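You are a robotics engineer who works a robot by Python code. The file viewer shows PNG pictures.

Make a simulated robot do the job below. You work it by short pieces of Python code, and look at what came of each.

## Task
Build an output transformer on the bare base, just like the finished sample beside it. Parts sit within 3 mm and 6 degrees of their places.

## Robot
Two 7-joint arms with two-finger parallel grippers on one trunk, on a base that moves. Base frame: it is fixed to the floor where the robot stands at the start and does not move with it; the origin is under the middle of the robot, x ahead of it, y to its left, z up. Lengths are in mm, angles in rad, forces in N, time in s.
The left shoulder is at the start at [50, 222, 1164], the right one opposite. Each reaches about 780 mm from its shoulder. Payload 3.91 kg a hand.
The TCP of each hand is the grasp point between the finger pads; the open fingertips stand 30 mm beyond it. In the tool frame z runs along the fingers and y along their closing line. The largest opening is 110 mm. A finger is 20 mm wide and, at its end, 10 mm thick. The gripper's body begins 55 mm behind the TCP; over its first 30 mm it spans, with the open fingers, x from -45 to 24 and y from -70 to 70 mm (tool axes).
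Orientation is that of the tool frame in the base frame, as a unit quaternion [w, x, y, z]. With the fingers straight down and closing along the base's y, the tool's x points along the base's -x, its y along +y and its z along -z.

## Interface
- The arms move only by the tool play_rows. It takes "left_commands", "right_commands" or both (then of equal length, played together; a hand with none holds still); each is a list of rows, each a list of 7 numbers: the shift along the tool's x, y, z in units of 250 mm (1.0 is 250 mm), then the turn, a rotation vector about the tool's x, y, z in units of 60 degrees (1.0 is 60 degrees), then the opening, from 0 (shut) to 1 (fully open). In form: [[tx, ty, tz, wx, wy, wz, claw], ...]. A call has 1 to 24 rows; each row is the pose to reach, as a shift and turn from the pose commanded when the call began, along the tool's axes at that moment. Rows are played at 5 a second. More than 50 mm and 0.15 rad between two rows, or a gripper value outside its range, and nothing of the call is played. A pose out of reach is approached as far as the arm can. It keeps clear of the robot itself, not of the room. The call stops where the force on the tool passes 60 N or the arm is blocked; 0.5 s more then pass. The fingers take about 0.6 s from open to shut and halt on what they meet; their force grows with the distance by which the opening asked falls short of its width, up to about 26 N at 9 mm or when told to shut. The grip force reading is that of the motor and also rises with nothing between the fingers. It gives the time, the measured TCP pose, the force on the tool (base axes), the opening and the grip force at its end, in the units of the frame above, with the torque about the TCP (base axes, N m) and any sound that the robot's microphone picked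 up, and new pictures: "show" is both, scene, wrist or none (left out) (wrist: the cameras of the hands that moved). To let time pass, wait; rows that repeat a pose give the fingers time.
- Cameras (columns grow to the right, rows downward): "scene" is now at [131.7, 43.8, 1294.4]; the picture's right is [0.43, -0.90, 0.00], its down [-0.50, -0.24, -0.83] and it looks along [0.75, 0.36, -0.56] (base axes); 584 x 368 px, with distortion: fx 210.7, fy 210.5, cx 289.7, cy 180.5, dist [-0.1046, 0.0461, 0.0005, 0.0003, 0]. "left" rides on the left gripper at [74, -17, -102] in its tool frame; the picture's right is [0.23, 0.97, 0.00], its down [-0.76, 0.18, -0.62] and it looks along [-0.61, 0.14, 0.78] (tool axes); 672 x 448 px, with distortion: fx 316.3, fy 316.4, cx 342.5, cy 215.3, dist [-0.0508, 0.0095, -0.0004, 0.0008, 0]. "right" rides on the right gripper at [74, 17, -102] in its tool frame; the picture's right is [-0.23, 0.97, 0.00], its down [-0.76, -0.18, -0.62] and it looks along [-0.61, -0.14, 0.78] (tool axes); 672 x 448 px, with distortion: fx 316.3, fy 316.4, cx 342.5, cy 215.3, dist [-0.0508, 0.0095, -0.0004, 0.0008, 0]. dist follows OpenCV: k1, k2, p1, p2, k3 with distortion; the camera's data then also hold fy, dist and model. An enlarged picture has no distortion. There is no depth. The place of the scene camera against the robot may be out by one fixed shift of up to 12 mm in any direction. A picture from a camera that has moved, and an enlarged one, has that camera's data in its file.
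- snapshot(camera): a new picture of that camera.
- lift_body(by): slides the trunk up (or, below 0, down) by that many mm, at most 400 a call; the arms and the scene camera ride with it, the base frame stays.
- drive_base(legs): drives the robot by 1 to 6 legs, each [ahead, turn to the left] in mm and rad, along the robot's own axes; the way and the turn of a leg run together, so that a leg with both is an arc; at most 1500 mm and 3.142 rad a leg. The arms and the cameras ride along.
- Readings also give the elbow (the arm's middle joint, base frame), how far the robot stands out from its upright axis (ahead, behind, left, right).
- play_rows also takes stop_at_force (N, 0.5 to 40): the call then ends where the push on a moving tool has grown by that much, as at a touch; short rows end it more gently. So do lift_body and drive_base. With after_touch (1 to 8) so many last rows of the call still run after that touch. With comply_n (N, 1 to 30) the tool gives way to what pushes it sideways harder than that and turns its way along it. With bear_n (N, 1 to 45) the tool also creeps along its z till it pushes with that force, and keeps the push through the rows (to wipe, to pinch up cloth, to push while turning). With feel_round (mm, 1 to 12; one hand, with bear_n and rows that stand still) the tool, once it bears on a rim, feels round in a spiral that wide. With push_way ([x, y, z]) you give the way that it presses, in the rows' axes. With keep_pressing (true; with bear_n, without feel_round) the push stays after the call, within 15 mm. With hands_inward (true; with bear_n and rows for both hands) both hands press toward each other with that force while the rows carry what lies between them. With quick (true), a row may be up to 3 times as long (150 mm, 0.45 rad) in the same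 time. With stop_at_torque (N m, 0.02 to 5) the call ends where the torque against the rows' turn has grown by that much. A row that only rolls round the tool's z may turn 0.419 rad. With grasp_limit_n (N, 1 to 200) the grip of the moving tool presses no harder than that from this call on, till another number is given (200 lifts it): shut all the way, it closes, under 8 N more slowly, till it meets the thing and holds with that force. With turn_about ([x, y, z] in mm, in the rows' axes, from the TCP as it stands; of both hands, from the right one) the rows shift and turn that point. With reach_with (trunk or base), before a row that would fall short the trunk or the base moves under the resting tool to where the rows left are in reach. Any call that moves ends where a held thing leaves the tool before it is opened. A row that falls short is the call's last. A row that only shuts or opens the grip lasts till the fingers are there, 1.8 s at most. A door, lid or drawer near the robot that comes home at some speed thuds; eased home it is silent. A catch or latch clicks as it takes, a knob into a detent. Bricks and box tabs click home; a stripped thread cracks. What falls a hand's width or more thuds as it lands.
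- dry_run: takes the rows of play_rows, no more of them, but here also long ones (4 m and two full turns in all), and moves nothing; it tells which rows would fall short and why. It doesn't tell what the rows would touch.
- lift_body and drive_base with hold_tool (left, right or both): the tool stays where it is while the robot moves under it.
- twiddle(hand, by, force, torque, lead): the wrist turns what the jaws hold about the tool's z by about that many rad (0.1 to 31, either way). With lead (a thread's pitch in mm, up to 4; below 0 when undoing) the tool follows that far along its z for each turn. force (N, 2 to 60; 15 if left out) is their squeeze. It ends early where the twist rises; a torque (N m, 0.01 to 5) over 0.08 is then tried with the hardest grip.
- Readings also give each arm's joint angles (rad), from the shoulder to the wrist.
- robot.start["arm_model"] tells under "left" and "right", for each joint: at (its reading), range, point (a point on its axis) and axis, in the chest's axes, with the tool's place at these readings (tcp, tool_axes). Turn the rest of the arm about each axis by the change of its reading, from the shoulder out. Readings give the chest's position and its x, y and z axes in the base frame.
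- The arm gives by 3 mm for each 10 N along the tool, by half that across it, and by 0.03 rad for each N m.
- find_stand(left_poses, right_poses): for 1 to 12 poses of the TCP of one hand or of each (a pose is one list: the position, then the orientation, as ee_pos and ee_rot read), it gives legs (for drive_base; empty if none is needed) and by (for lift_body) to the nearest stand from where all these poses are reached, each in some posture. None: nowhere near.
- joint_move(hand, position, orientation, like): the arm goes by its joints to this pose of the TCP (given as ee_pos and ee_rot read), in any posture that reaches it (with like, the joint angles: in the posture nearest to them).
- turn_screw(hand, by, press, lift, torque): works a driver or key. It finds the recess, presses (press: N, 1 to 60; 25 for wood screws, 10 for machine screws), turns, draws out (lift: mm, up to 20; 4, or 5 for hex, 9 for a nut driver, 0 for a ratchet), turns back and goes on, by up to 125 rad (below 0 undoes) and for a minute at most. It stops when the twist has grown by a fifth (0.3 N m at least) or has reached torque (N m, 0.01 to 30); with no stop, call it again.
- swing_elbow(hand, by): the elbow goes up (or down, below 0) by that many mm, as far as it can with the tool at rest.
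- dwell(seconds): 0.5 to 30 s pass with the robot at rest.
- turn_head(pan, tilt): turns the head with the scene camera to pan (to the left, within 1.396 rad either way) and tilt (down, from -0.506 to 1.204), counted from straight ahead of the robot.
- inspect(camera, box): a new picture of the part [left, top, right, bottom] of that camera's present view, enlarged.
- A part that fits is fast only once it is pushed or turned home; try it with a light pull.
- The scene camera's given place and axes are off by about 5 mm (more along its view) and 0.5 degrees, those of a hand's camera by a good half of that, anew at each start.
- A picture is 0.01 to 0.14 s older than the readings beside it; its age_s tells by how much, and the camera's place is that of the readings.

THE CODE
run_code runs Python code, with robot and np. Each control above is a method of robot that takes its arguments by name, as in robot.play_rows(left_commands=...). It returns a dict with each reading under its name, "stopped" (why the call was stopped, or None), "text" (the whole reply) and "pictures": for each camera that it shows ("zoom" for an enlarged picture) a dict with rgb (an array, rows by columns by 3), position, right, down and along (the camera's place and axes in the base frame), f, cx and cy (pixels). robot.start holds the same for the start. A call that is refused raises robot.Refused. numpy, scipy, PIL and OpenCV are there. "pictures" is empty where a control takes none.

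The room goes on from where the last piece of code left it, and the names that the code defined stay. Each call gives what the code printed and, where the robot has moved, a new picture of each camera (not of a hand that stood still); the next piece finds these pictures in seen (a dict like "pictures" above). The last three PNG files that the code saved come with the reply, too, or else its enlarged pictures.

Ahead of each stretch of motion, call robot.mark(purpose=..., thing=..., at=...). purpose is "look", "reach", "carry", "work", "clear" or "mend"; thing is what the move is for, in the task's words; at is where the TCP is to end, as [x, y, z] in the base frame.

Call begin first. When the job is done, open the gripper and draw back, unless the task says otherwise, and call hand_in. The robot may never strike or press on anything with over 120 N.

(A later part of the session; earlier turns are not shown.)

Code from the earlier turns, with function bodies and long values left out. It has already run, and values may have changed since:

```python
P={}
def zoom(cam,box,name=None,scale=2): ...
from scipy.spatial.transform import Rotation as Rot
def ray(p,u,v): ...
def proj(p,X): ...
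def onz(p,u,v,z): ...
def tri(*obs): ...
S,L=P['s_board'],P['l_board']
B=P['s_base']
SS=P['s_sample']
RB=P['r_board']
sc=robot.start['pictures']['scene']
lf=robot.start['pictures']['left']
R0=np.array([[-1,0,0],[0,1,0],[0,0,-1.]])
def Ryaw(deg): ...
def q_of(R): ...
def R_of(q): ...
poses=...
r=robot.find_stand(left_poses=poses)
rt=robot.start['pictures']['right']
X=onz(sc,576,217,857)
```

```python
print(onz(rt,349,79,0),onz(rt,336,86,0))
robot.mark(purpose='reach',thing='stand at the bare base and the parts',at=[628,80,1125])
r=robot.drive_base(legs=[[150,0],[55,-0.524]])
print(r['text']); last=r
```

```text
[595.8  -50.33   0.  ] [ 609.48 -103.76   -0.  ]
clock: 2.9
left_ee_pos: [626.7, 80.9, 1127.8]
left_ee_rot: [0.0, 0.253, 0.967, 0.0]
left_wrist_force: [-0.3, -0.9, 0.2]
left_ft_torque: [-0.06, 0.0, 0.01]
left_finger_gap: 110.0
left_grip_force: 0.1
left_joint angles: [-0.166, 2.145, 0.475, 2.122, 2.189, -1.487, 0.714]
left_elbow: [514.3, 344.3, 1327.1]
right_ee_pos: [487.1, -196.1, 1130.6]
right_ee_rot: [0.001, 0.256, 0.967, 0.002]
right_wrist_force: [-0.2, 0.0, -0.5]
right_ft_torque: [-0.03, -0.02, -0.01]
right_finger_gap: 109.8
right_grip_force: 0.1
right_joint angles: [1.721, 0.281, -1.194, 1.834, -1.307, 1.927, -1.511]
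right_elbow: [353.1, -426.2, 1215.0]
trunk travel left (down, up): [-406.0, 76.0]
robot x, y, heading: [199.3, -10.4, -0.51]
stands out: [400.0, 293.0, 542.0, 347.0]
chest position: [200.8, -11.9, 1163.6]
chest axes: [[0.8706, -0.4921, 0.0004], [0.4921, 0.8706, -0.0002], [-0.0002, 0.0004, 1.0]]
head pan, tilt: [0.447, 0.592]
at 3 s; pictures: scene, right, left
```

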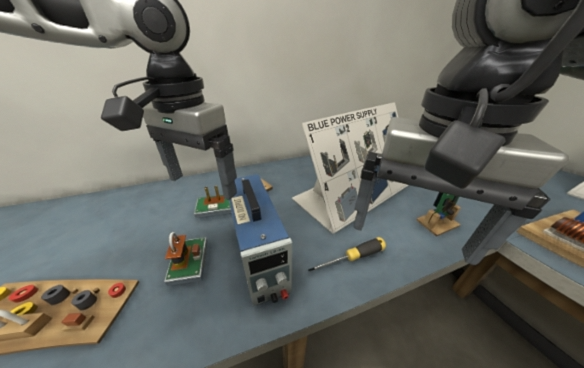

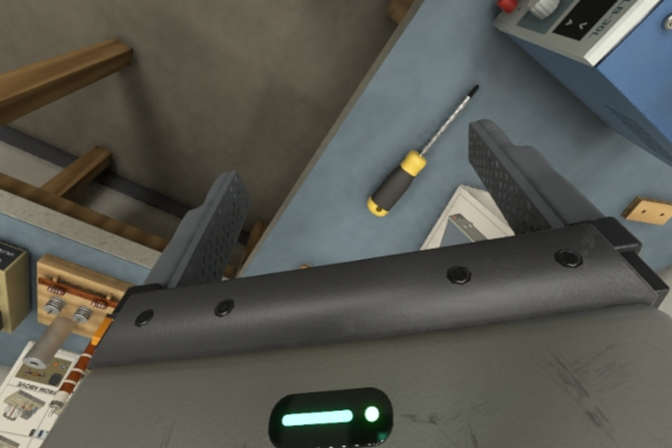

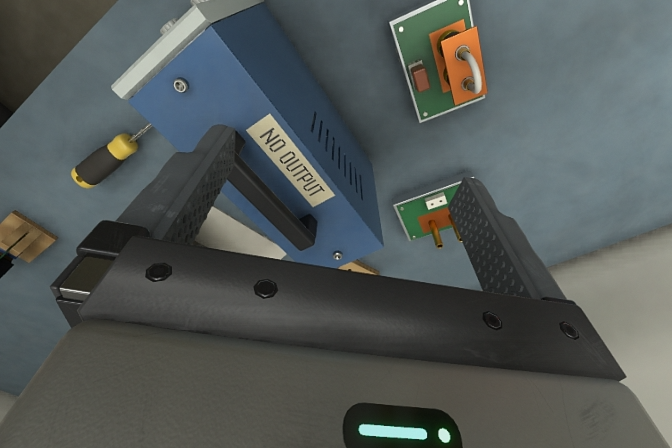

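```python
POSE={}
for n in ('l_board','l_sample','l_b1','l_b2','l_psu'): POSE[n]=(np.array(robot.start['left_ee_pos']),R_of(robot.start['left_ee_rot']))
r=robot.snapshot(camera='left');print(r.keys());print({a:b for a,b in r['pictures']['left'].items() if a!='rgb'})
p=zoom('left',[375,0,505,130],'l1_sample')
p=zoom('left',[385,172,480,255],'l1_base')
p=zoom('scene',[155,225,215,285],'s1_sample')
```

```text
dict_keys(['stopped', 'text', 'taken', 'pictures'])
{'position': array([ 553.8,  102.6, 1226.9]), 'right': array([ 0.28,  0.96, -0.  ]), 'down': array([ 0.75, -0.22,  0.62]), 'along': array([ 0.6 , -0.18, -0.78]), 'f': 316.3, 'cx': 342.5, 'cy': 215.3, 'fy': 316.4, 'dist': array([-0.05,  0.01, -0.  ,  0.  ,  0.  ]), 'model': 'radial', 'age_s': 0.028}
at 3 s; pictures: l1_sample.png, l1_base.png, s1_sample.png
```

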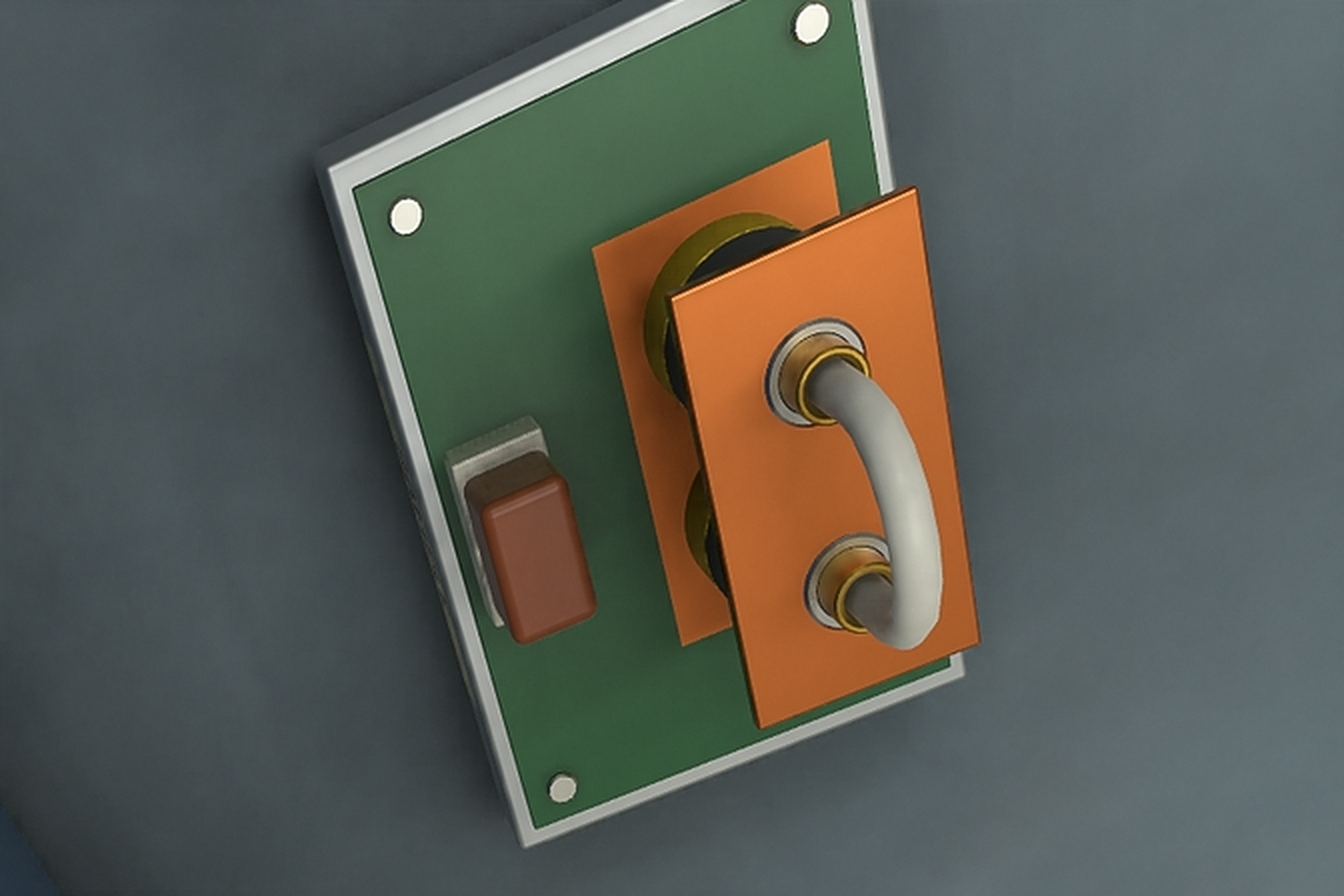

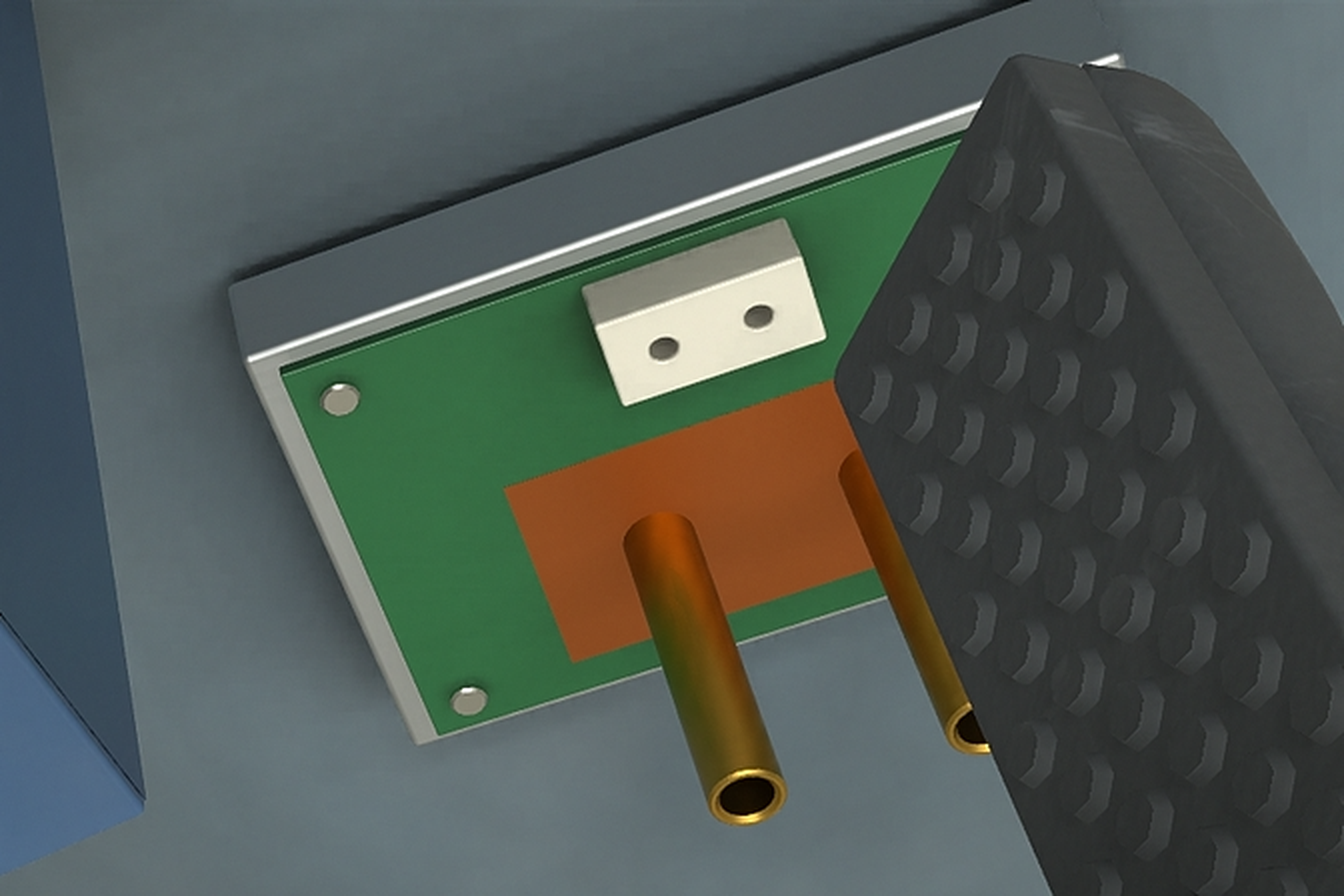

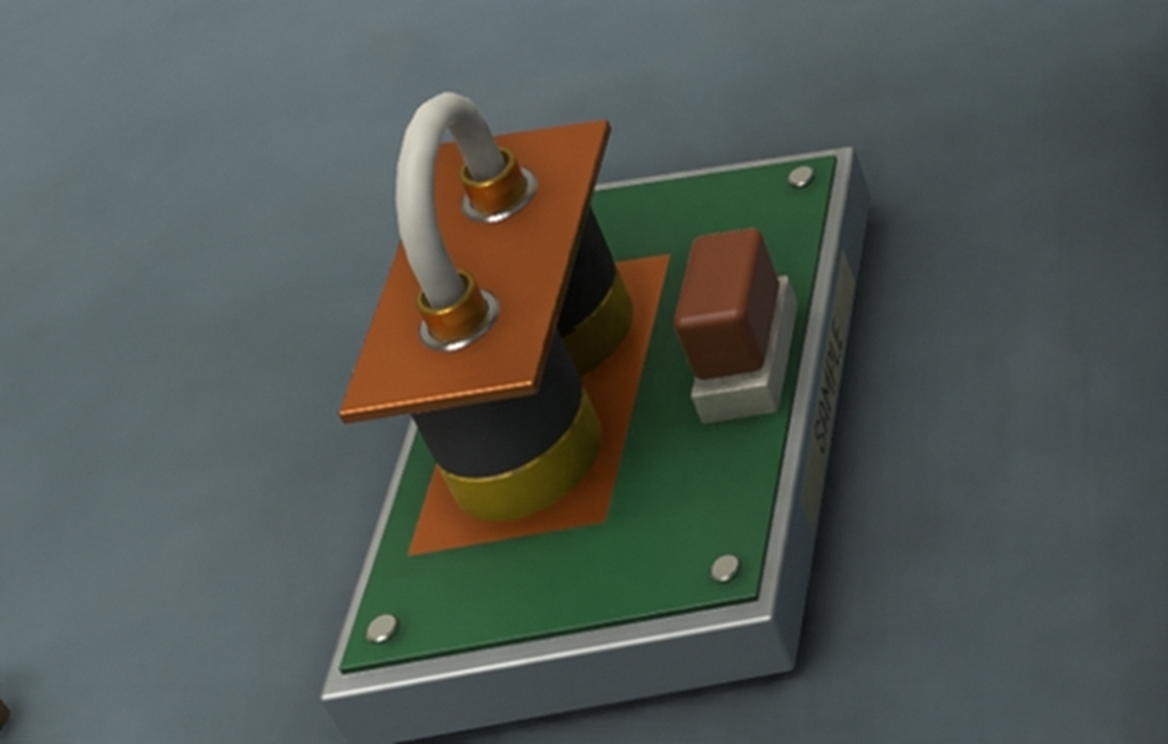

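```python
p=zoom('scene',[0,270,75,345],'s1_b2')
p=zoom('scene',[35,272,135,340],'s1_b1')
p=zoom('scene',[190,180,235,220],'s1_base')
```

```text
at 3 s; pictures: s1_b2.png, s1_b1.png, s1_base.png
```

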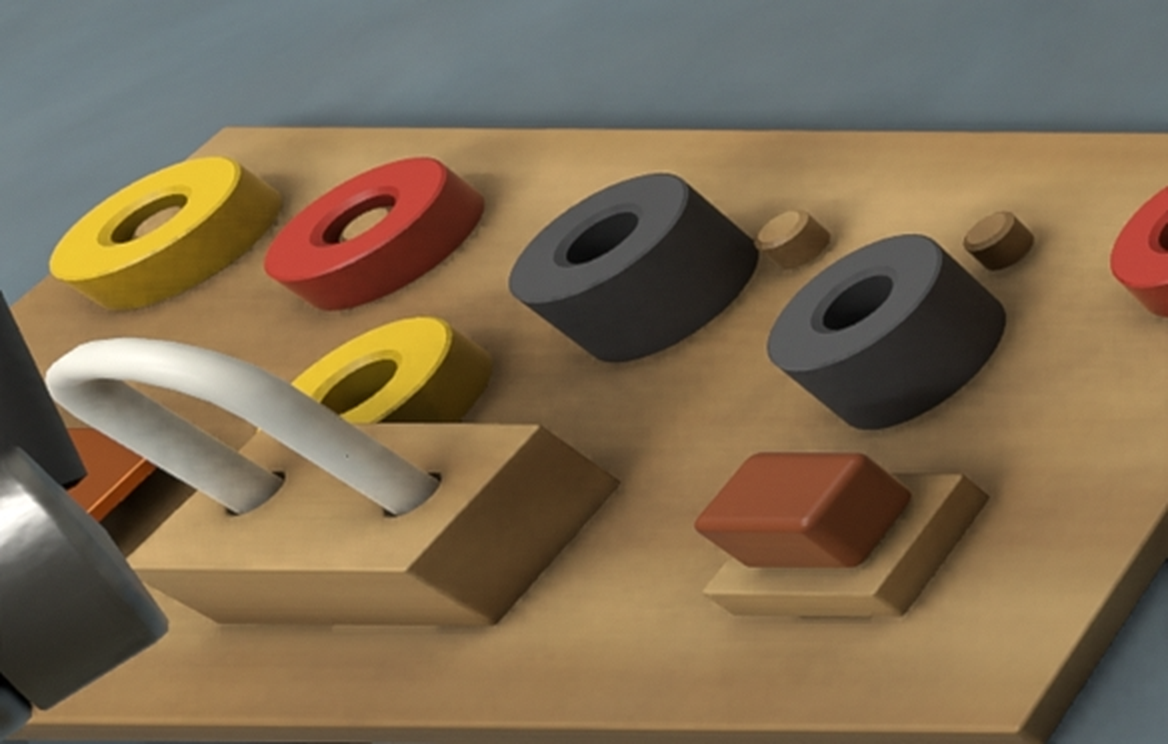

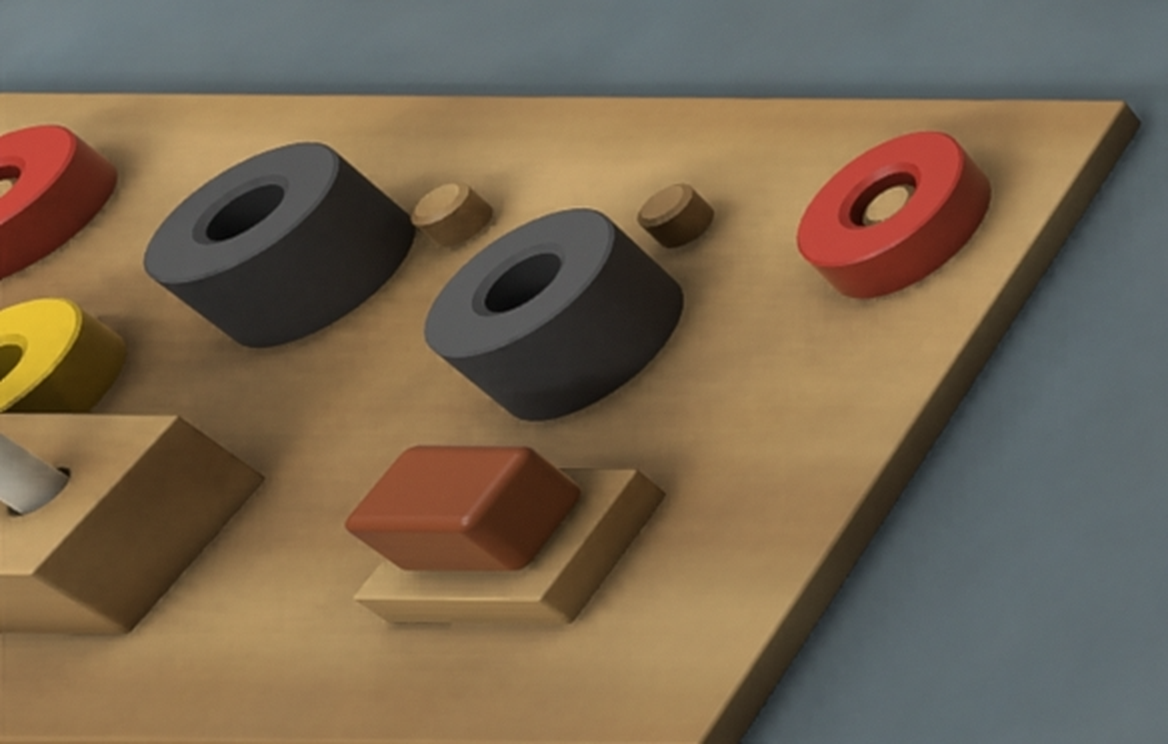

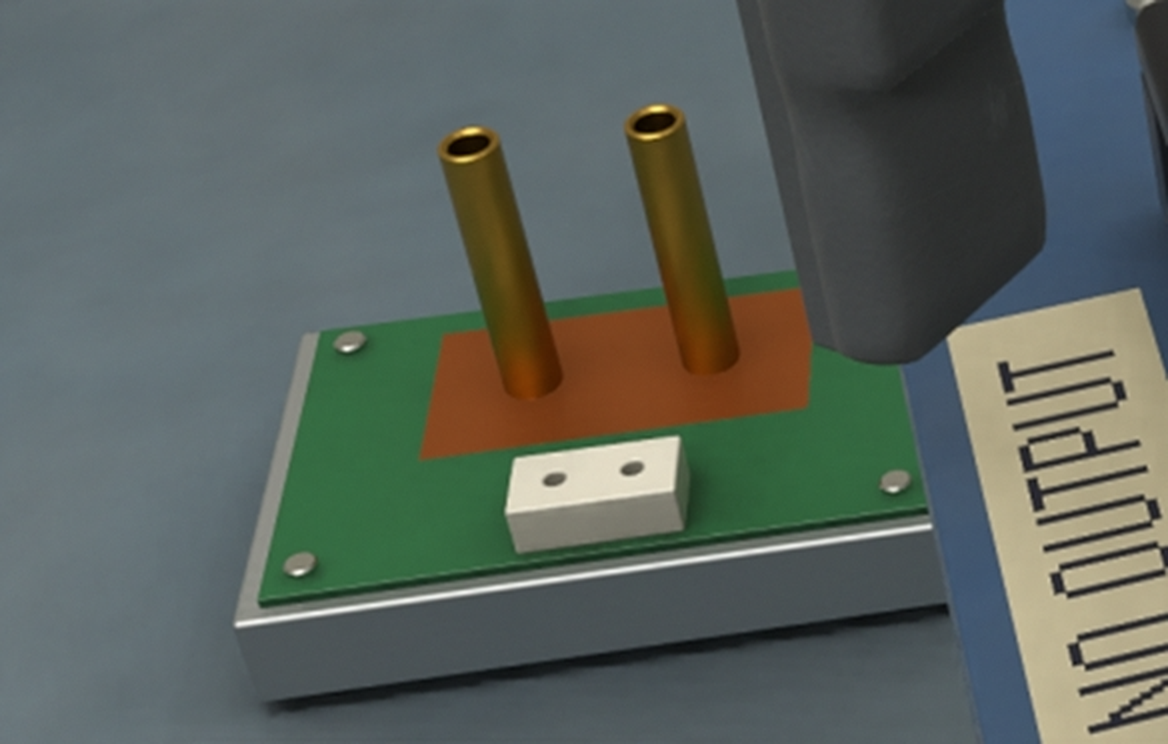

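```python
from scipy.optimize import least_squares
VIEW={}
for n in P: VIEW[n]={'s_':'S0','l_':'L0','r_':'R0','s1':'S1','l1':'L1'}[n[:2]]
OBS={
's_base':dict(b1=(352,293),b2=(850,361),b3=(838,519),b4=(311,441),t1=(546,124),t2=(711,146),h1=(543,430),h2=(612,440)),
's1_base':dict(b1=(349,341),b3=(895,481),b4=(299,563),t1=(469,144),t2=(655,122),h1=(554,479),h2=(632,468)),
'l1_base':dict(b3=(340,400),b2=(469,701),t2=(747,797),h2=(664,348),h1=(759,317)),
's_sample':dict(m1=(416,507),m2=(710,566),m3=(780,299),mp1=(454,299),mp2=(613,328),mp3=(669,161),mp4=(519,137)),
's1_sample':dict(m1=(381,627),m2=(724,567),m3=(800,176),mp1=(341,413),mp2=(534,382),mp3=(607,121)),
'l_sample':dict(m1=(950,479),m2=(377,436)),
'r_sample':dict(m2=(498,594)),
'l1_sample':dict(m1=(812,22),m2=(406,216),m3=(563,788),mp1=(916,190),mp2=(672,296),mp3=(761,727),mp4=(980,642)),
'l_b1':dict(r1=(337,573),g1=(654,595),g2=(1018,741),peg2=(876,683),c1=(322,57),c2=(152,598),ub1=(1026,433),ub2=(965,548),cb1=(524,256),cb2=(736,309),cb3=(486,355)),
'l_b2':dict(g2=(246,570),y1=(507,455),y2=(884,708),r2=(629,649),peg2=(96,510),c3=(917,779),ub1=(254,246),ub2=(189,366)),
'r_board':dict(r1=(527,686),g1=(980,570),peg2=(1147,606),peg1=(826,641),c1=(506,157),cb1=(779,269),cb2=(1030,240),cb3=(720,397)),
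's1_b1':dict(r1=(880,200),g1=(520,283),g2=(241,213),peg2=(442,204),peg1=(668,205),c2=(1123,101),cb1=(541,601),cb2=(355,599),cb3=(636,470)),
's1_b2':dict(g1=(854,302),g2=(599,238),y1=(368,380),y2=(146,219),r2=(356,220),c1=(1022,728),c3=(224,127),ub1=(408,571),ub2=(539,425)),
's_board':dict(r1=(958,389),g1=(780,348),g2=(626,260),c1=(866,644),c2=(1086,406)),
}
def camR(p):
    M=np.c_[p['right'],p['down'],p['along']];U,_,Vt=np.linalg.svd(M);return U@Vt
def adj(p,x):
    q=dict(p);R=Rot.from_rotvec(x[3:]).as_matrix()@camR(p)
    q['position']=p['position']+x[:3];q['right'],q['down'],q['along']=R.T;return q
def px(uv): return (np.array(uv,float)+0.5)/2-0.5
def bundle():
    views=sorted({VIEW[n] for n in OBS});pts=sorted({k for n in OBS for k in OBS[n] if len({VIEW[m] for m in OBS if k in OBS[m]})>1})
    X0=np.array([tri(*[(P[n],*px(OBS[n][k])) for n in OBS if k in OBS[n]])[0] for k in pts])
    def un(x): return {v:x[6*i:6*i+6] for i,v in enumerate(views)},dict(zip(pts,x[6*len(views):].reshape(-1,3)))
    def res(x,rep=False):
        C,X=un(x);r=[]
        for v in views:
            s=(6,.01) if v[0]=='S' else (2.5,.005)
            r+=list(C[v][:3]/s[0])+list(C[v][3:]/s[1])
        for n in OBS:
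            q=adj(P[n],C[VIEW[n]])
            for k,uv in OBS[n].items():
                if k in X:
                    e=(proj(q,X[k])-px(uv))/0.5;r+=list(e)
                    if rep and np.linalg.norm(e)>2.5: print('res',n,k,e)
        return np.array(r)
    s=least_squares(res,np.r_[np.zeros(6*len(views)),X0.ravel()],loss='soft_l1',f_scale=2,x_scale='jac')
    res(s.x,True);return un(s.x)
C,X=bundle()
for v in C: print(v,C[v][:3],np.degrees(C[v][3:]))
for k in X: print(k,X[k])
A=lambda n: adj(P[n],C[VIEW[n]])
d=lambda a,b: np.linalg.norm(X[a]-X[b])
print(d('t1','t2'),d('b1','b2'),d('b2','b3'),d('h1','h2'),d('m1','m2'),d('m2','m3'),d('mp1','mp2'),d('mp2','mp3'))
```

```text
res s1_sample mp2 [-2.64  0.34]
res r_board c1 [-2.5   0.78]
res s_board c2 [-0.54 -3.26]
L0 [-1.21  0.04 -1.26] [ 0.14 -0.12  0.08]
L1 [-0.25  0.07  1.41] [ 0.15 -0.02 -0.08]
R0 [ 1.27 -0.52  0.42] [-0.28  0.34  0.17]
S0 [-1.    2.08 -1.19] [ 0.13 -0.08 -0.5 ]
S1 [ 2.16  0.29 -2.04] [-0.06 -0.2  -0.54]
b1 [880.98 208.48 875.7 ]
b2 [893.37 115.91 876.48]
b3 [835.08 107.4  876.7 ]
b4 [821.7  199.7  876.81]
c1 [500.29 286.71 863.09]
c2 [609.9  277.61 863.06]
c3 [632.95 548.7  862.71]
cb1 [519.65 319.84 873.8 ]
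cb2 [522.47 351.6  873.64]
cb3 [539.23 318.32 873.93]
g1 [566.43 349.88 888.96]
g2 [583.98 412.14 888.92]
h1 [831.02 160.17 884.03]
h2 [832.45 148.08 884.24]
m1 [607.36 203.02 877.56]
m2 [614.84 144.95 877.37]
m3 [707.23 156.41 877.02]
mp1 [623.29 203.46 917.95]
mp2 [626.66 171.94 918.49]
mp3 [688.38 179.67 917.84]
mp4 [685.02 211.45 917.14]
peg1 [589.29 348.79 872.4 ]
peg2 [592.6  392.61 872.82]
r1 [584.75 304.31 876.43]
r2 [599.78 481.11 876.27]
t1 [868.27 174.17 925.24]
t2 [872.07 144.92 925.35]
ub1 [524.15 394.56 887.65]
ub2 [547.52 392.48 887.98]
y1 [566.1  448.8  874.26]
y2 [603.47 525.78 876.28]
29.497071509580508 93.4000016984972 58.91123722493879 12.181850158964089 58.556632355466114 93.1043312514724 31.6979489674826 62.20496652453694
at 3 s; pictures: none, as the robot has not moved
```

```python
from scipy.spatial.transform import Slerp
from scipy.ndimage import gaussian_filter1d
CMD={'p':np.array([626.7,80.9,1125.5]),'R':Ryaw(-29.35),'g':110.}
def mkrows(poses):
    rows=[]
    for p,R,g in poses:
        t=CMD['R'].T@(np.array(p)-CMD['p'])/250
        w=Rot.from_matrix(CMD['R'].T@R).as_rotvec()/(np.pi/3)
        rows.append([float(a) for a in (*t,*w,np.clip(g/110,0,1))])
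    return rows
def plan(way,R=None,g=None,vmax=42,rspan=(0,1),gspan=(0,1),rnd=14,nmin=2):
    """smooth path from the commanded pose through way points"""
    pts=np.array([CMD['p']]+[np.array(w,float) for w in way]);R=CMD['R'] if R is None else R;g=CMD['g'] if g is None else g
    s=np.r_[0,np.cumsum(np.linalg.norm(np.diff(pts,axis=0),axis=1)+1e-6)];Ltot=s[-1];N=600
    ss=np.linspace(0,Ltot,N);D=np.array([np.interp(ss,s,pts[:,i]) for i in range(3)]).T
    if len(way)>1 and rnd:
        E=np.r_[2*D[0]-D[:0:-1],D,2*D[-1]-D[-2::-1]];D=gaussian_filter1d(E,rnd/(Ltot/N),axis=0)[N-1:2*N-1]
    sl=Slerp([0,1],Rot.from_matrix([CMD['R'],R]))
    for n in range(nmin,25):
        k=np.arange(n)+0.5;v=np.minimum(1,np.minimum(k/2.0,(n-k)/3.0));u=np.cumsum(v)/v.sum()
        fr=lambda sp: np.clip((u-sp[0])/(sp[1]-sp[0]),0,1)
        pp=np.array([np.interp(u*Ltot,ss,D[:,i]) for i in range(3)]).T;pp[-1]=pts[-1]
        ang=Rot.from_matrix(CMD['R'].T@R).magnitude()
        if np.linalg.norm(np.diff(np.r_[[pts[0]],pp],axis=0),axis=1).max()<=vmax and np.diff(np.r_[0,fr(rspan)]).max()*ang<=0.145: break
    else: raise ValueError('too long')
    return [(p,r,CMD['g']+(g-CMD['g'])*f) for p,r,f in zip(pp,sl(fr(rspan)).as_matrix(),fr(gspan))]
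def yaw_of(R): return np.degrees(np.arctan2(-R[1,0],-R[0,0]))
def brief(r):
    R=R_of(r['left_ee_rot'])
    print('t',r['clock'],'stop',r['stopped'],'pos',r['left_ee_pos'],'cmd',CMD['p'],'yaw %.2f'%yaw_of(R),'tilt',np.degrees(R[:2,2]),'F',r['left_wrist_force'],'T',r['left_ft_torque'],'gap',r['left_finger_gap'],'grip',r['left_grip_force'])
    known=('clock','left_','right_','trunk','robot x','stands','chest','head')
    for l in r['text'].split('\n'):
        if not l.startswith(known): print('  >',l)
def play(poses,**kw):
    global last
    r=robot.play_rows(left_commands=mkrows(poses),**kw);last=r
    p,R,g=poses[-1]
    if r['stopped']: CMD.update(p=np.array(r['left_ee_pos']),g=g)
    else: CMD.update(p=np.array(p,float),R=R,g=g)
    brief(r);return r
def dry(poses): print(robot.dry_run(left_commands=mkrows(poses))['text'])
YB=-82.2
tgt=[603.5,525.8,935]
pl=plan([[612,380,1060],[603.5,525.8,1000],tgt],Ryaw(YB),38,rspan=(0.05,0.85),gspan=(0.2,0.8),rnd=22)
print(len(pl));dry(pl)
dry([(np.array(tgt),Ryaw(YB),38),(np.array([603.5,525.8,896]),Ryaw(YB),38),(np.array([700,400,1000]),Ryaw(YB),38),(np.array([872,145,1000]),Ryaw(YB),38),(np.array([872,145,908]),Ryaw(YB),38),(np.array([872,145,1030]),Ryaw(YB),38),(np.array([566,449,1000]),Ryaw(-5),38),(np.array([566,449,896]),Ryaw(-5),38),(np.array([531,335,905]),Ryaw(-5),38),(np.array([832,154,920]),Ryaw(8),38),(np.array([537,420,940]),Ryaw(-95),38)])
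p=zoom('left',[170,110,290,200],'l1_fa',1)
p=zoom('left',[420,160,540,250],'l1_fb',1)
```

```text
16
every row is in reach
every row is in reach
at 3 s; pictures: scene, l1_fa.png, l1_fb.png
```

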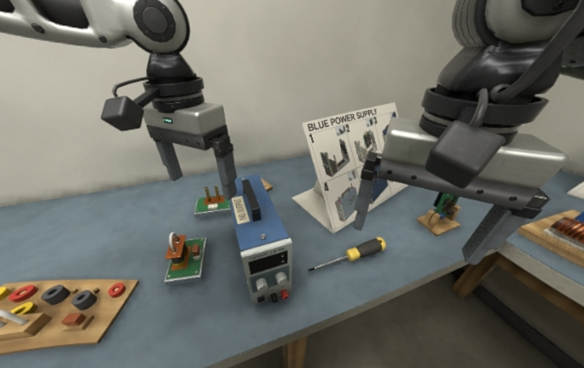

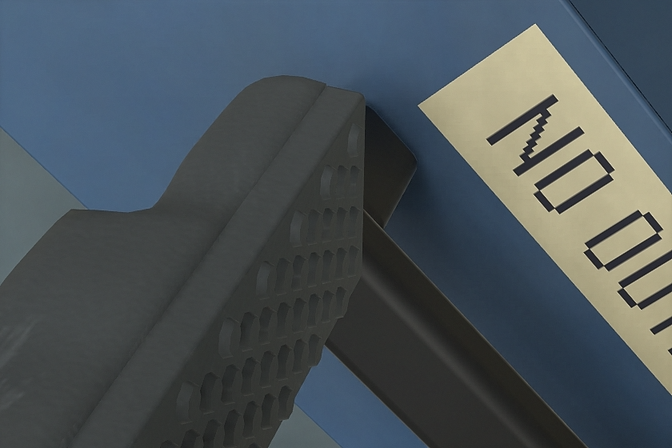

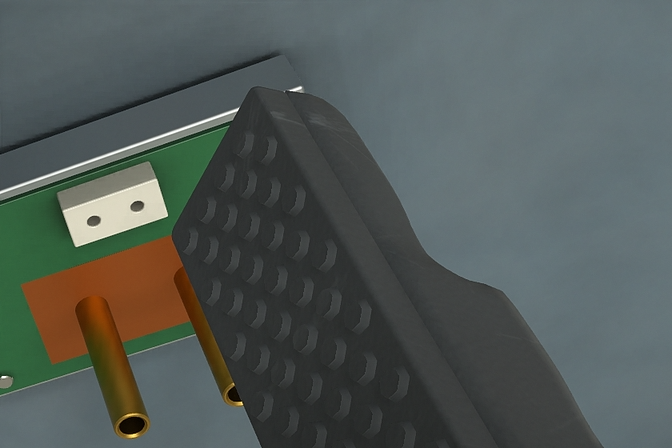

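```python
robot.mark(purpose='reach',thing='first yellow ring',at=[603.5,525.8,896])
r=play(pl)
p=zoom('left',[255,70,435,200],'l2_y')
p=zoom('left',[270,130,480,275],'l2_b')
```

```text
t 7.2 stop None pos [605.9, 524.1, 934.7] cmd [603.5 525.8 935. ] yaw -82.38 tilt [ 0.01 -0.16] F [0.3, 0.0, 0.9] T [-0.01, 0.01, 0.0] gap 38.1 grip 0.1
  > left joints allow a turn about the tool's z of: [1.396, -5.061]
at 7 s; pictures: scene, left, l2_y.png, l2_b.png
```

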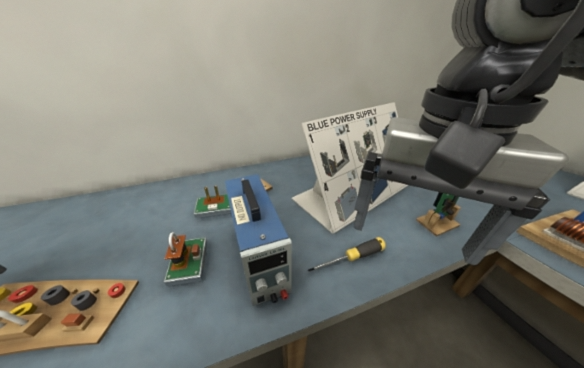

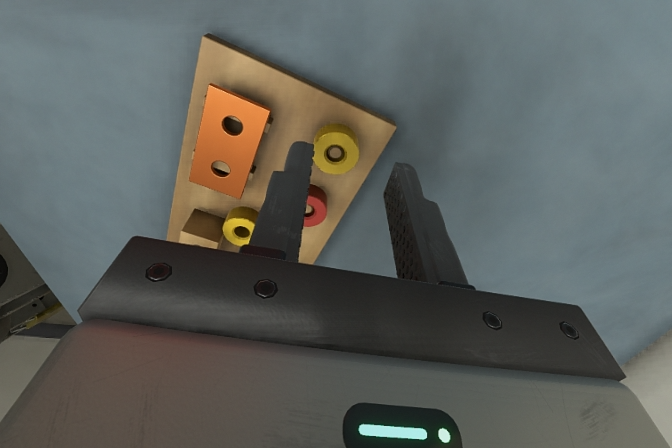

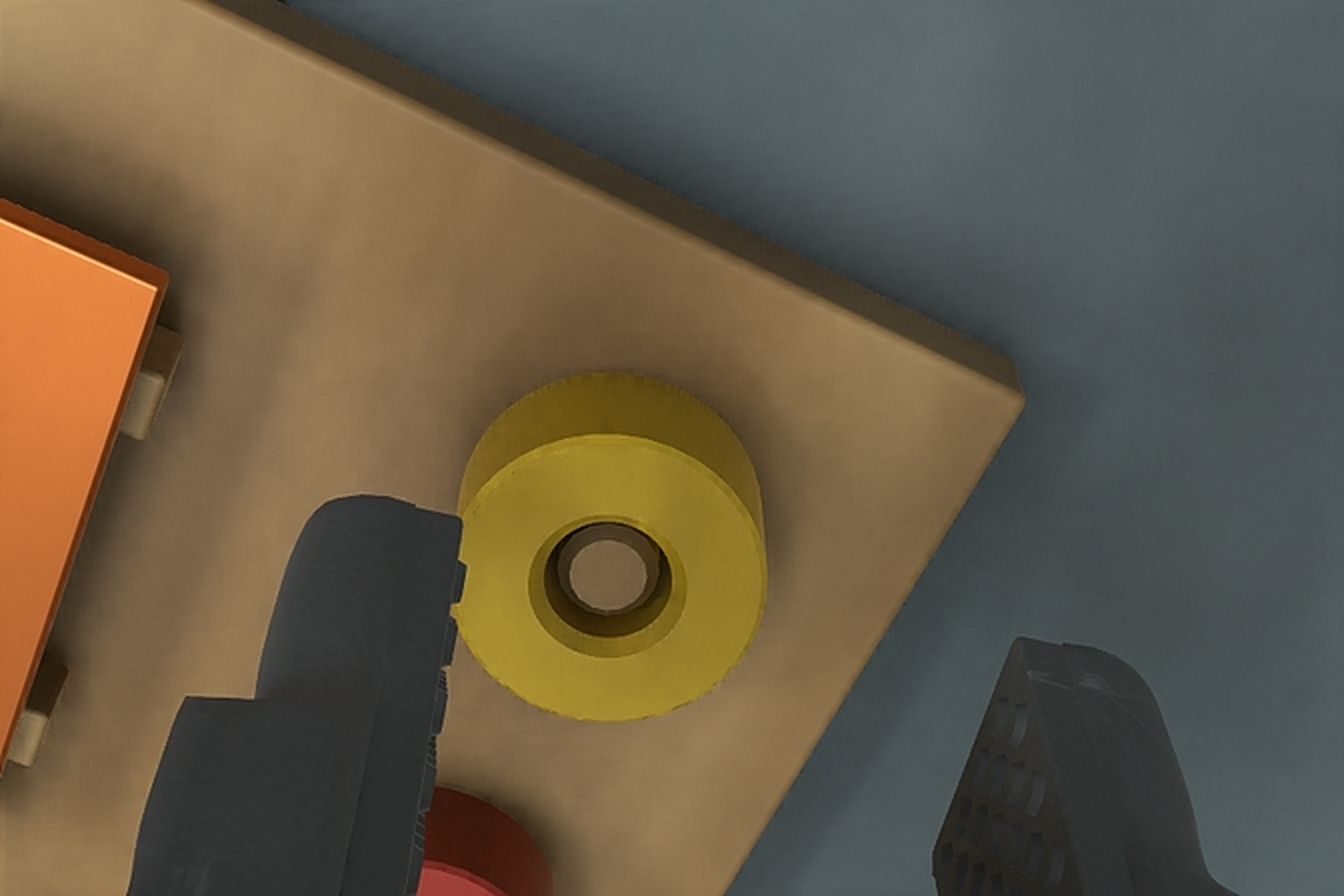

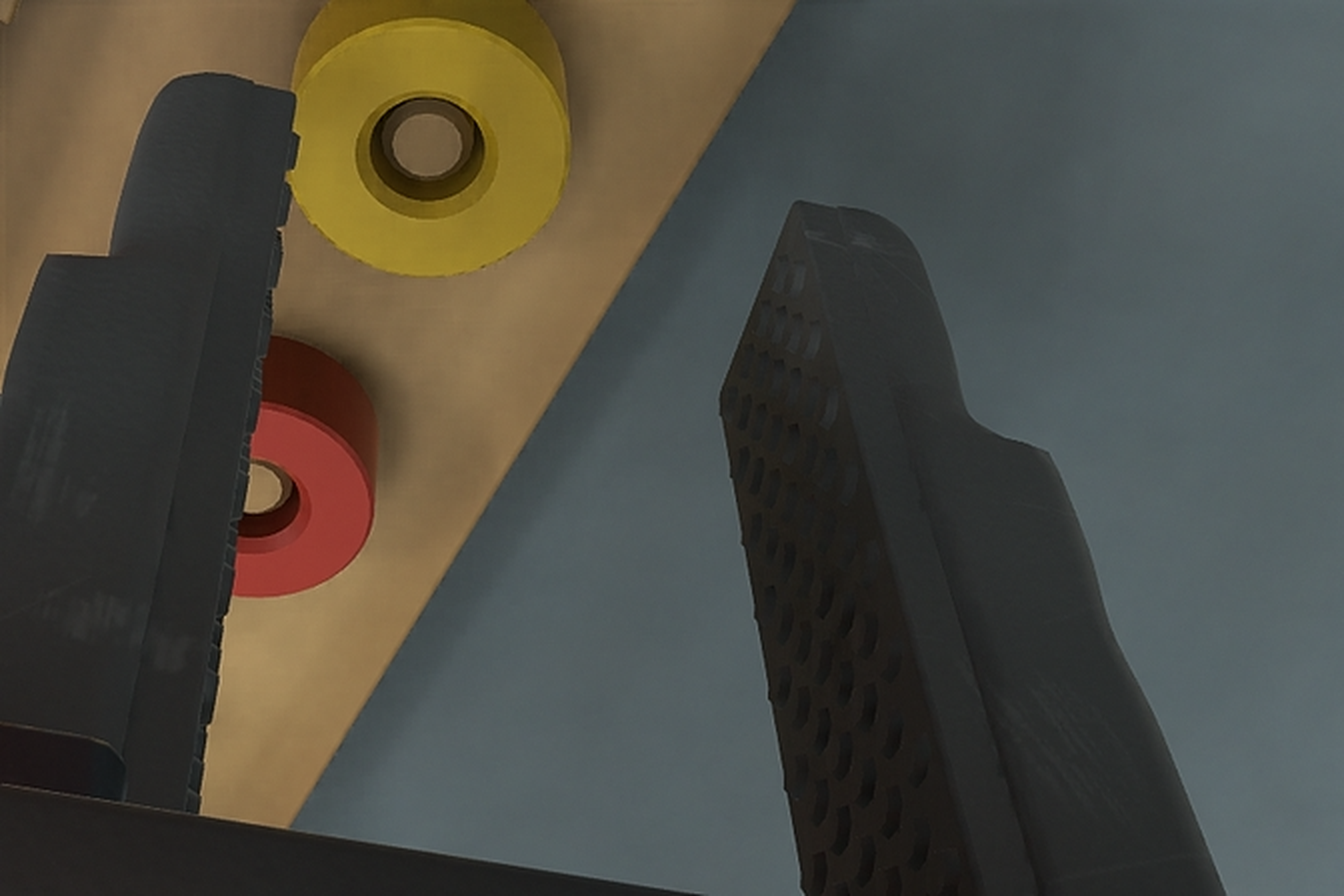

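```python
p=zoom('left',[170,25,300,205],'l2_p')
p=zoom('left',[170,150,300,255],'l2_y1')
p=zoom('scene',[0,270,60,345],'s1_b3')
print(P['l2_y']['position'],P['s1_b3']['position'],P['s1_b2']['position'])
Rt=R_of(last['left_ee_rot']);print(Rt.T@(P['l2_y']['position']-last['left_ee_pos']));print(np.round(Rt.T@camR(P['l2_y']),4).tolist())
```

```text
[ 577.8  595.5 1036.6] [ 337.4  -39.9 1294.7] [ 337.1  -39.3 1294.5]
[  74.21  -18.41 -102.11]
[[0.2278, -0.7612, -0.6072], [0.9737, 0.1785, 0.1416], [0.0006, -0.6235, 0.7818]]
at 7 s; pictures: l2_p.png, l2_y1.png, s1_b3.png
```

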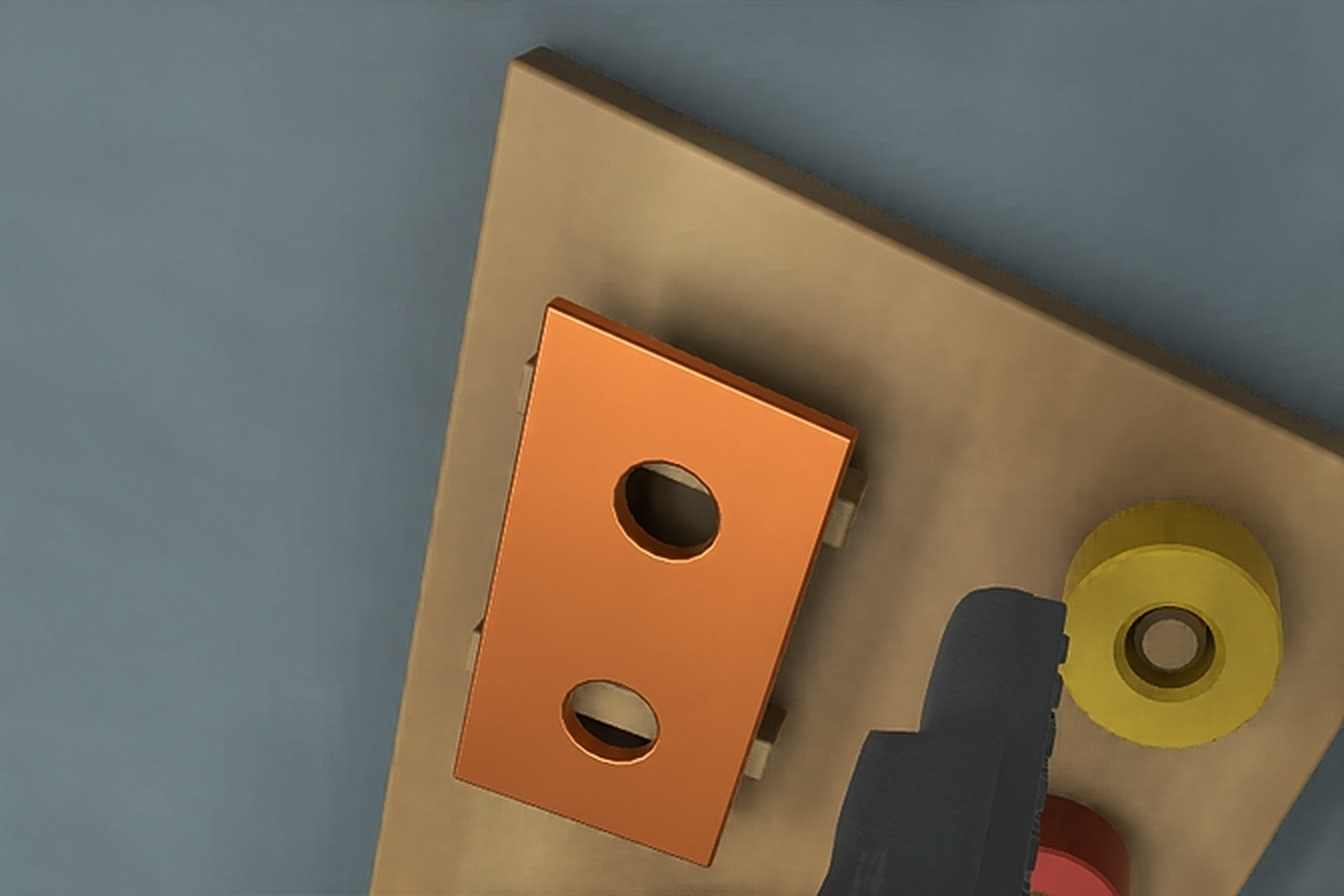

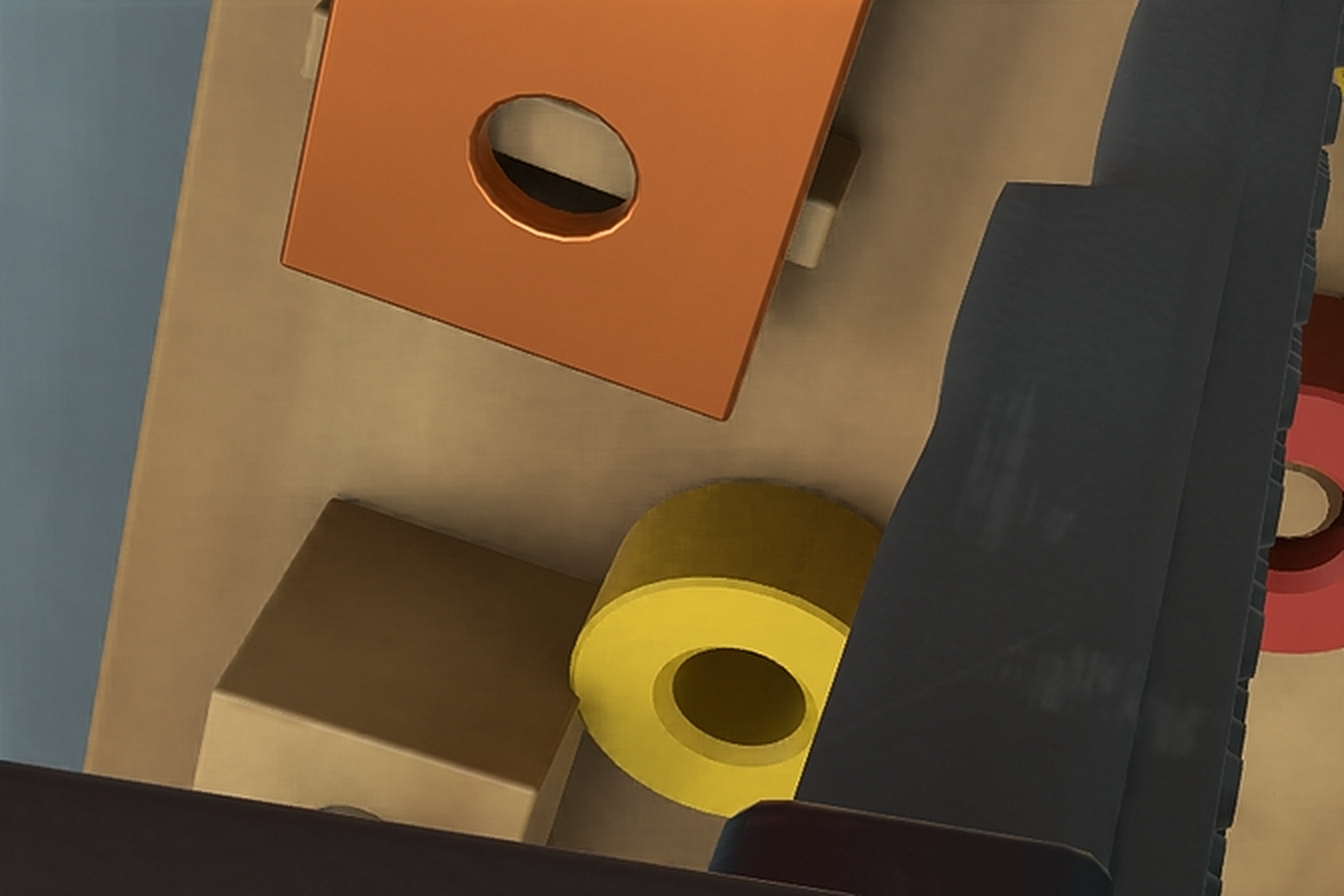

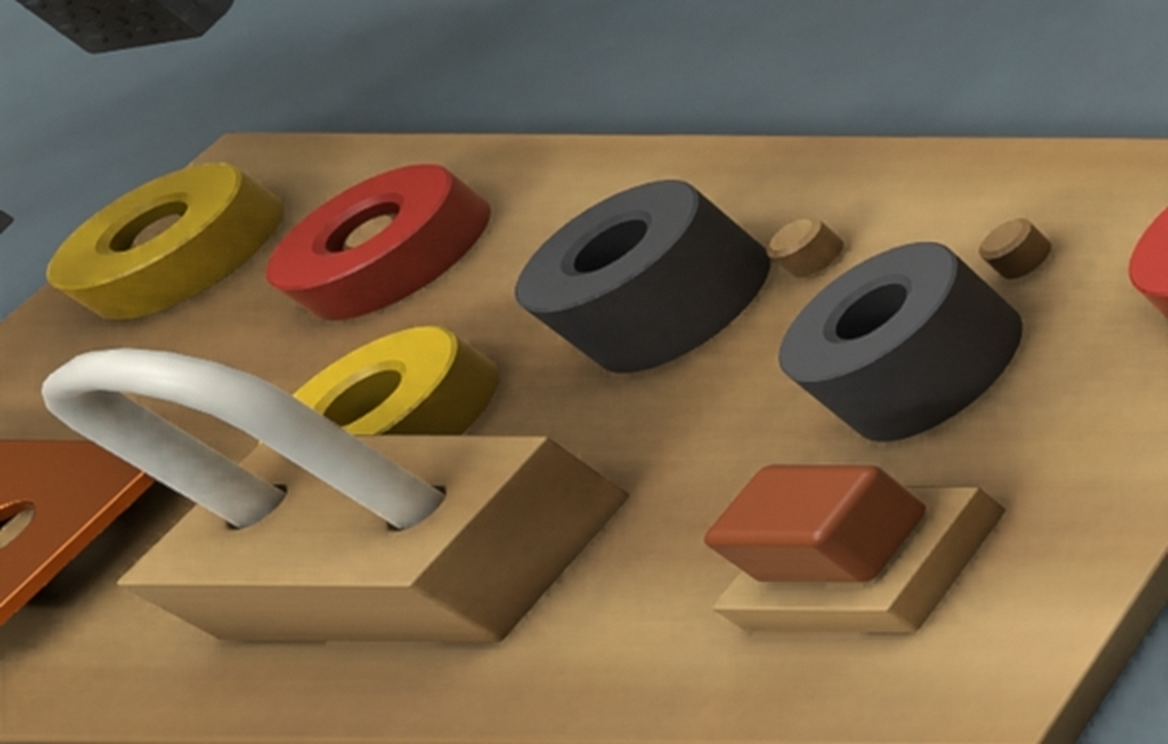

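```python
for n in ('l2_y','l2_b','l2_p','l2_y1'): VIEW[n]='L2'
VIEW['s1_b3']='S1'
OBS['l2_y']=dict(c3=(1024,402),y2=(607,586))
OBS['l2_p']=dict(c4=(511,63),pa=(547,305),pb=(852,441),pc=(710,866),pd=(455,777),ph2=(667,512),ph1=(611,723))
OBS['l2_y1']=dict(y1=(736,704),ub3=(216,688),ub4=(537,789))
OBS['l_b2'].update(pd=(793,305),pc=(691,457),pb=(1061,546),ph1=(843,409),ph2=(1019,454),ub3=(598,333))
OBS['s1_b3']=dict(ub3=(119,582),ub1=(413,586),ub2=(548,437))
OBS['s_board'].update(c4=(110,325),ph1=(321,303),ph2=(245,273))
OBS['s1_b2'].pop('y1')
C,X=bundle()
for v in C: print(v,C[v][:3],np.degrees(C[v][3:]))
for k in X: print(k,X[k])
# camera in the tool frame
CP=np.array([74.,-17.3,-102.]);CR=Rt.T@camR(P['l2_y'])
HE=np.zeros(6)
def T(p):
    q=dict(p);q['position']=CP.copy();q['right'],q['down'],q['along']=CR.T;return adj(q,HE)
def ony(p,u,v,y):
    o,dd=ray(p,u,v);return o+dd*(y-o[1])/dd[1]
print('near tips',onz(T(P['l2_b']),*px((296,92)),30),onz(T(P['l2_b']),*px((795,199)),30),'far',onz(T(P['l2_b']),*px((719,392)),30))
print('open',onz(T(P['l1_fa']),365,93,30),onz(T(P['l1_fa']),362,275,30),onz(T(P['l1_fb']),253,84,30),onz(T(P['l1_fb']),170,234,30))
```

```text
res s1_sample mp2 [-2.78  0.44]
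res r_board c1 [-2.43  0.78]
res s_board r1 [0.38 2.77]
res s_board g1 [-1.6   2.14]
res s_board c2 [-0.8  -2.78]
res s_board ph2 [ 3.   -0.48]
L0 [ 0.09 -1.77 -1.15] [-0.02 -0.15 -0.06]
L1 [-1.62 -1.05  1.51] [ 0.05  0.04 -0.21]
L2 [-1.23  3.16  0.73] [0.1  0.09 0.12]
R0 [ 2.23 -0.47  0.06] [-0.35  0.26  0.11]
S0 [ 1.03  2.32 -3.4 ] [ 0.1  -0.23 -0.64]
S1 [ 2.48  0.53 -3.24] [-0.09 -0.26 -0.59]
b1 [874.25 204.47 881.  ]
b2 [886.27 113.2  881.85]
b3 [829.29 104.97 881.63]
b4 [816.19 196.05 881.7 ]
c1 [499.72 283.17 866.44]
c2 [608.03 273.87 866.77]
c3 [630.77 541.65 866.49]
c4 [521.47 550.06 865.56]
cb1 [518.94 316.   876.97]
cb2 [521.78 347.47 876.76]
cb3 [538.29 314.44 877.17]
g1 [565.23 345.65 892.08]
g2 [582.67 407.26 892.02]
h1 [825.3  157.01 888.88]
h2 [826.7  145.09 889.08]
m1 [605.28 200.05 881.36]
m2 [612.49 142.54 881.38]
m3 [703.74 153.71 881.2 ]
mp1 [621.08 200.54 921.19]
mp2 [624.35 169.37 921.75]
mp3 [685.28 176.83 921.32]
mp4 [682.03 208.22 920.6 ]
pb [562.49 530.66 878.96]
pc [557.79 469.52 878.55]
pd [526.26 471.97 878.65]
peg1 [587.82 344.49 875.77]
peg2 [591.16 387.87 876.11]
ph1 [543.23 486.9  879.05]
ph2 [545.55 515.88 879.22]
r1 [583.24 300.43 879.85]
r2 [598.33 475.44 879.47]
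t1 [861.75 170.73 929.74]
t2 [865.47 141.89 929.86]
ub1 [523.58 390.11 890.41]
ub2 [546.86 388.04 890.72]
ub3 [527.96 441.19 890.5 ]
y1 [563.15 442.46 879.42]
y2 [602.08 519.68 879.39]
near tips [  8.7  -15.36  30.  ] [ 8.66 23.56 30.  ] far [-9.86 23.37 30.  ]
open [  8.7  -50.72  30.  ] [-10.32 -50.64  30.  ] [ 8.73 59.01 30.  ] [-10.46  59.02  30.  ]
at 7 s; pictures: none, as the robot has not moved
```

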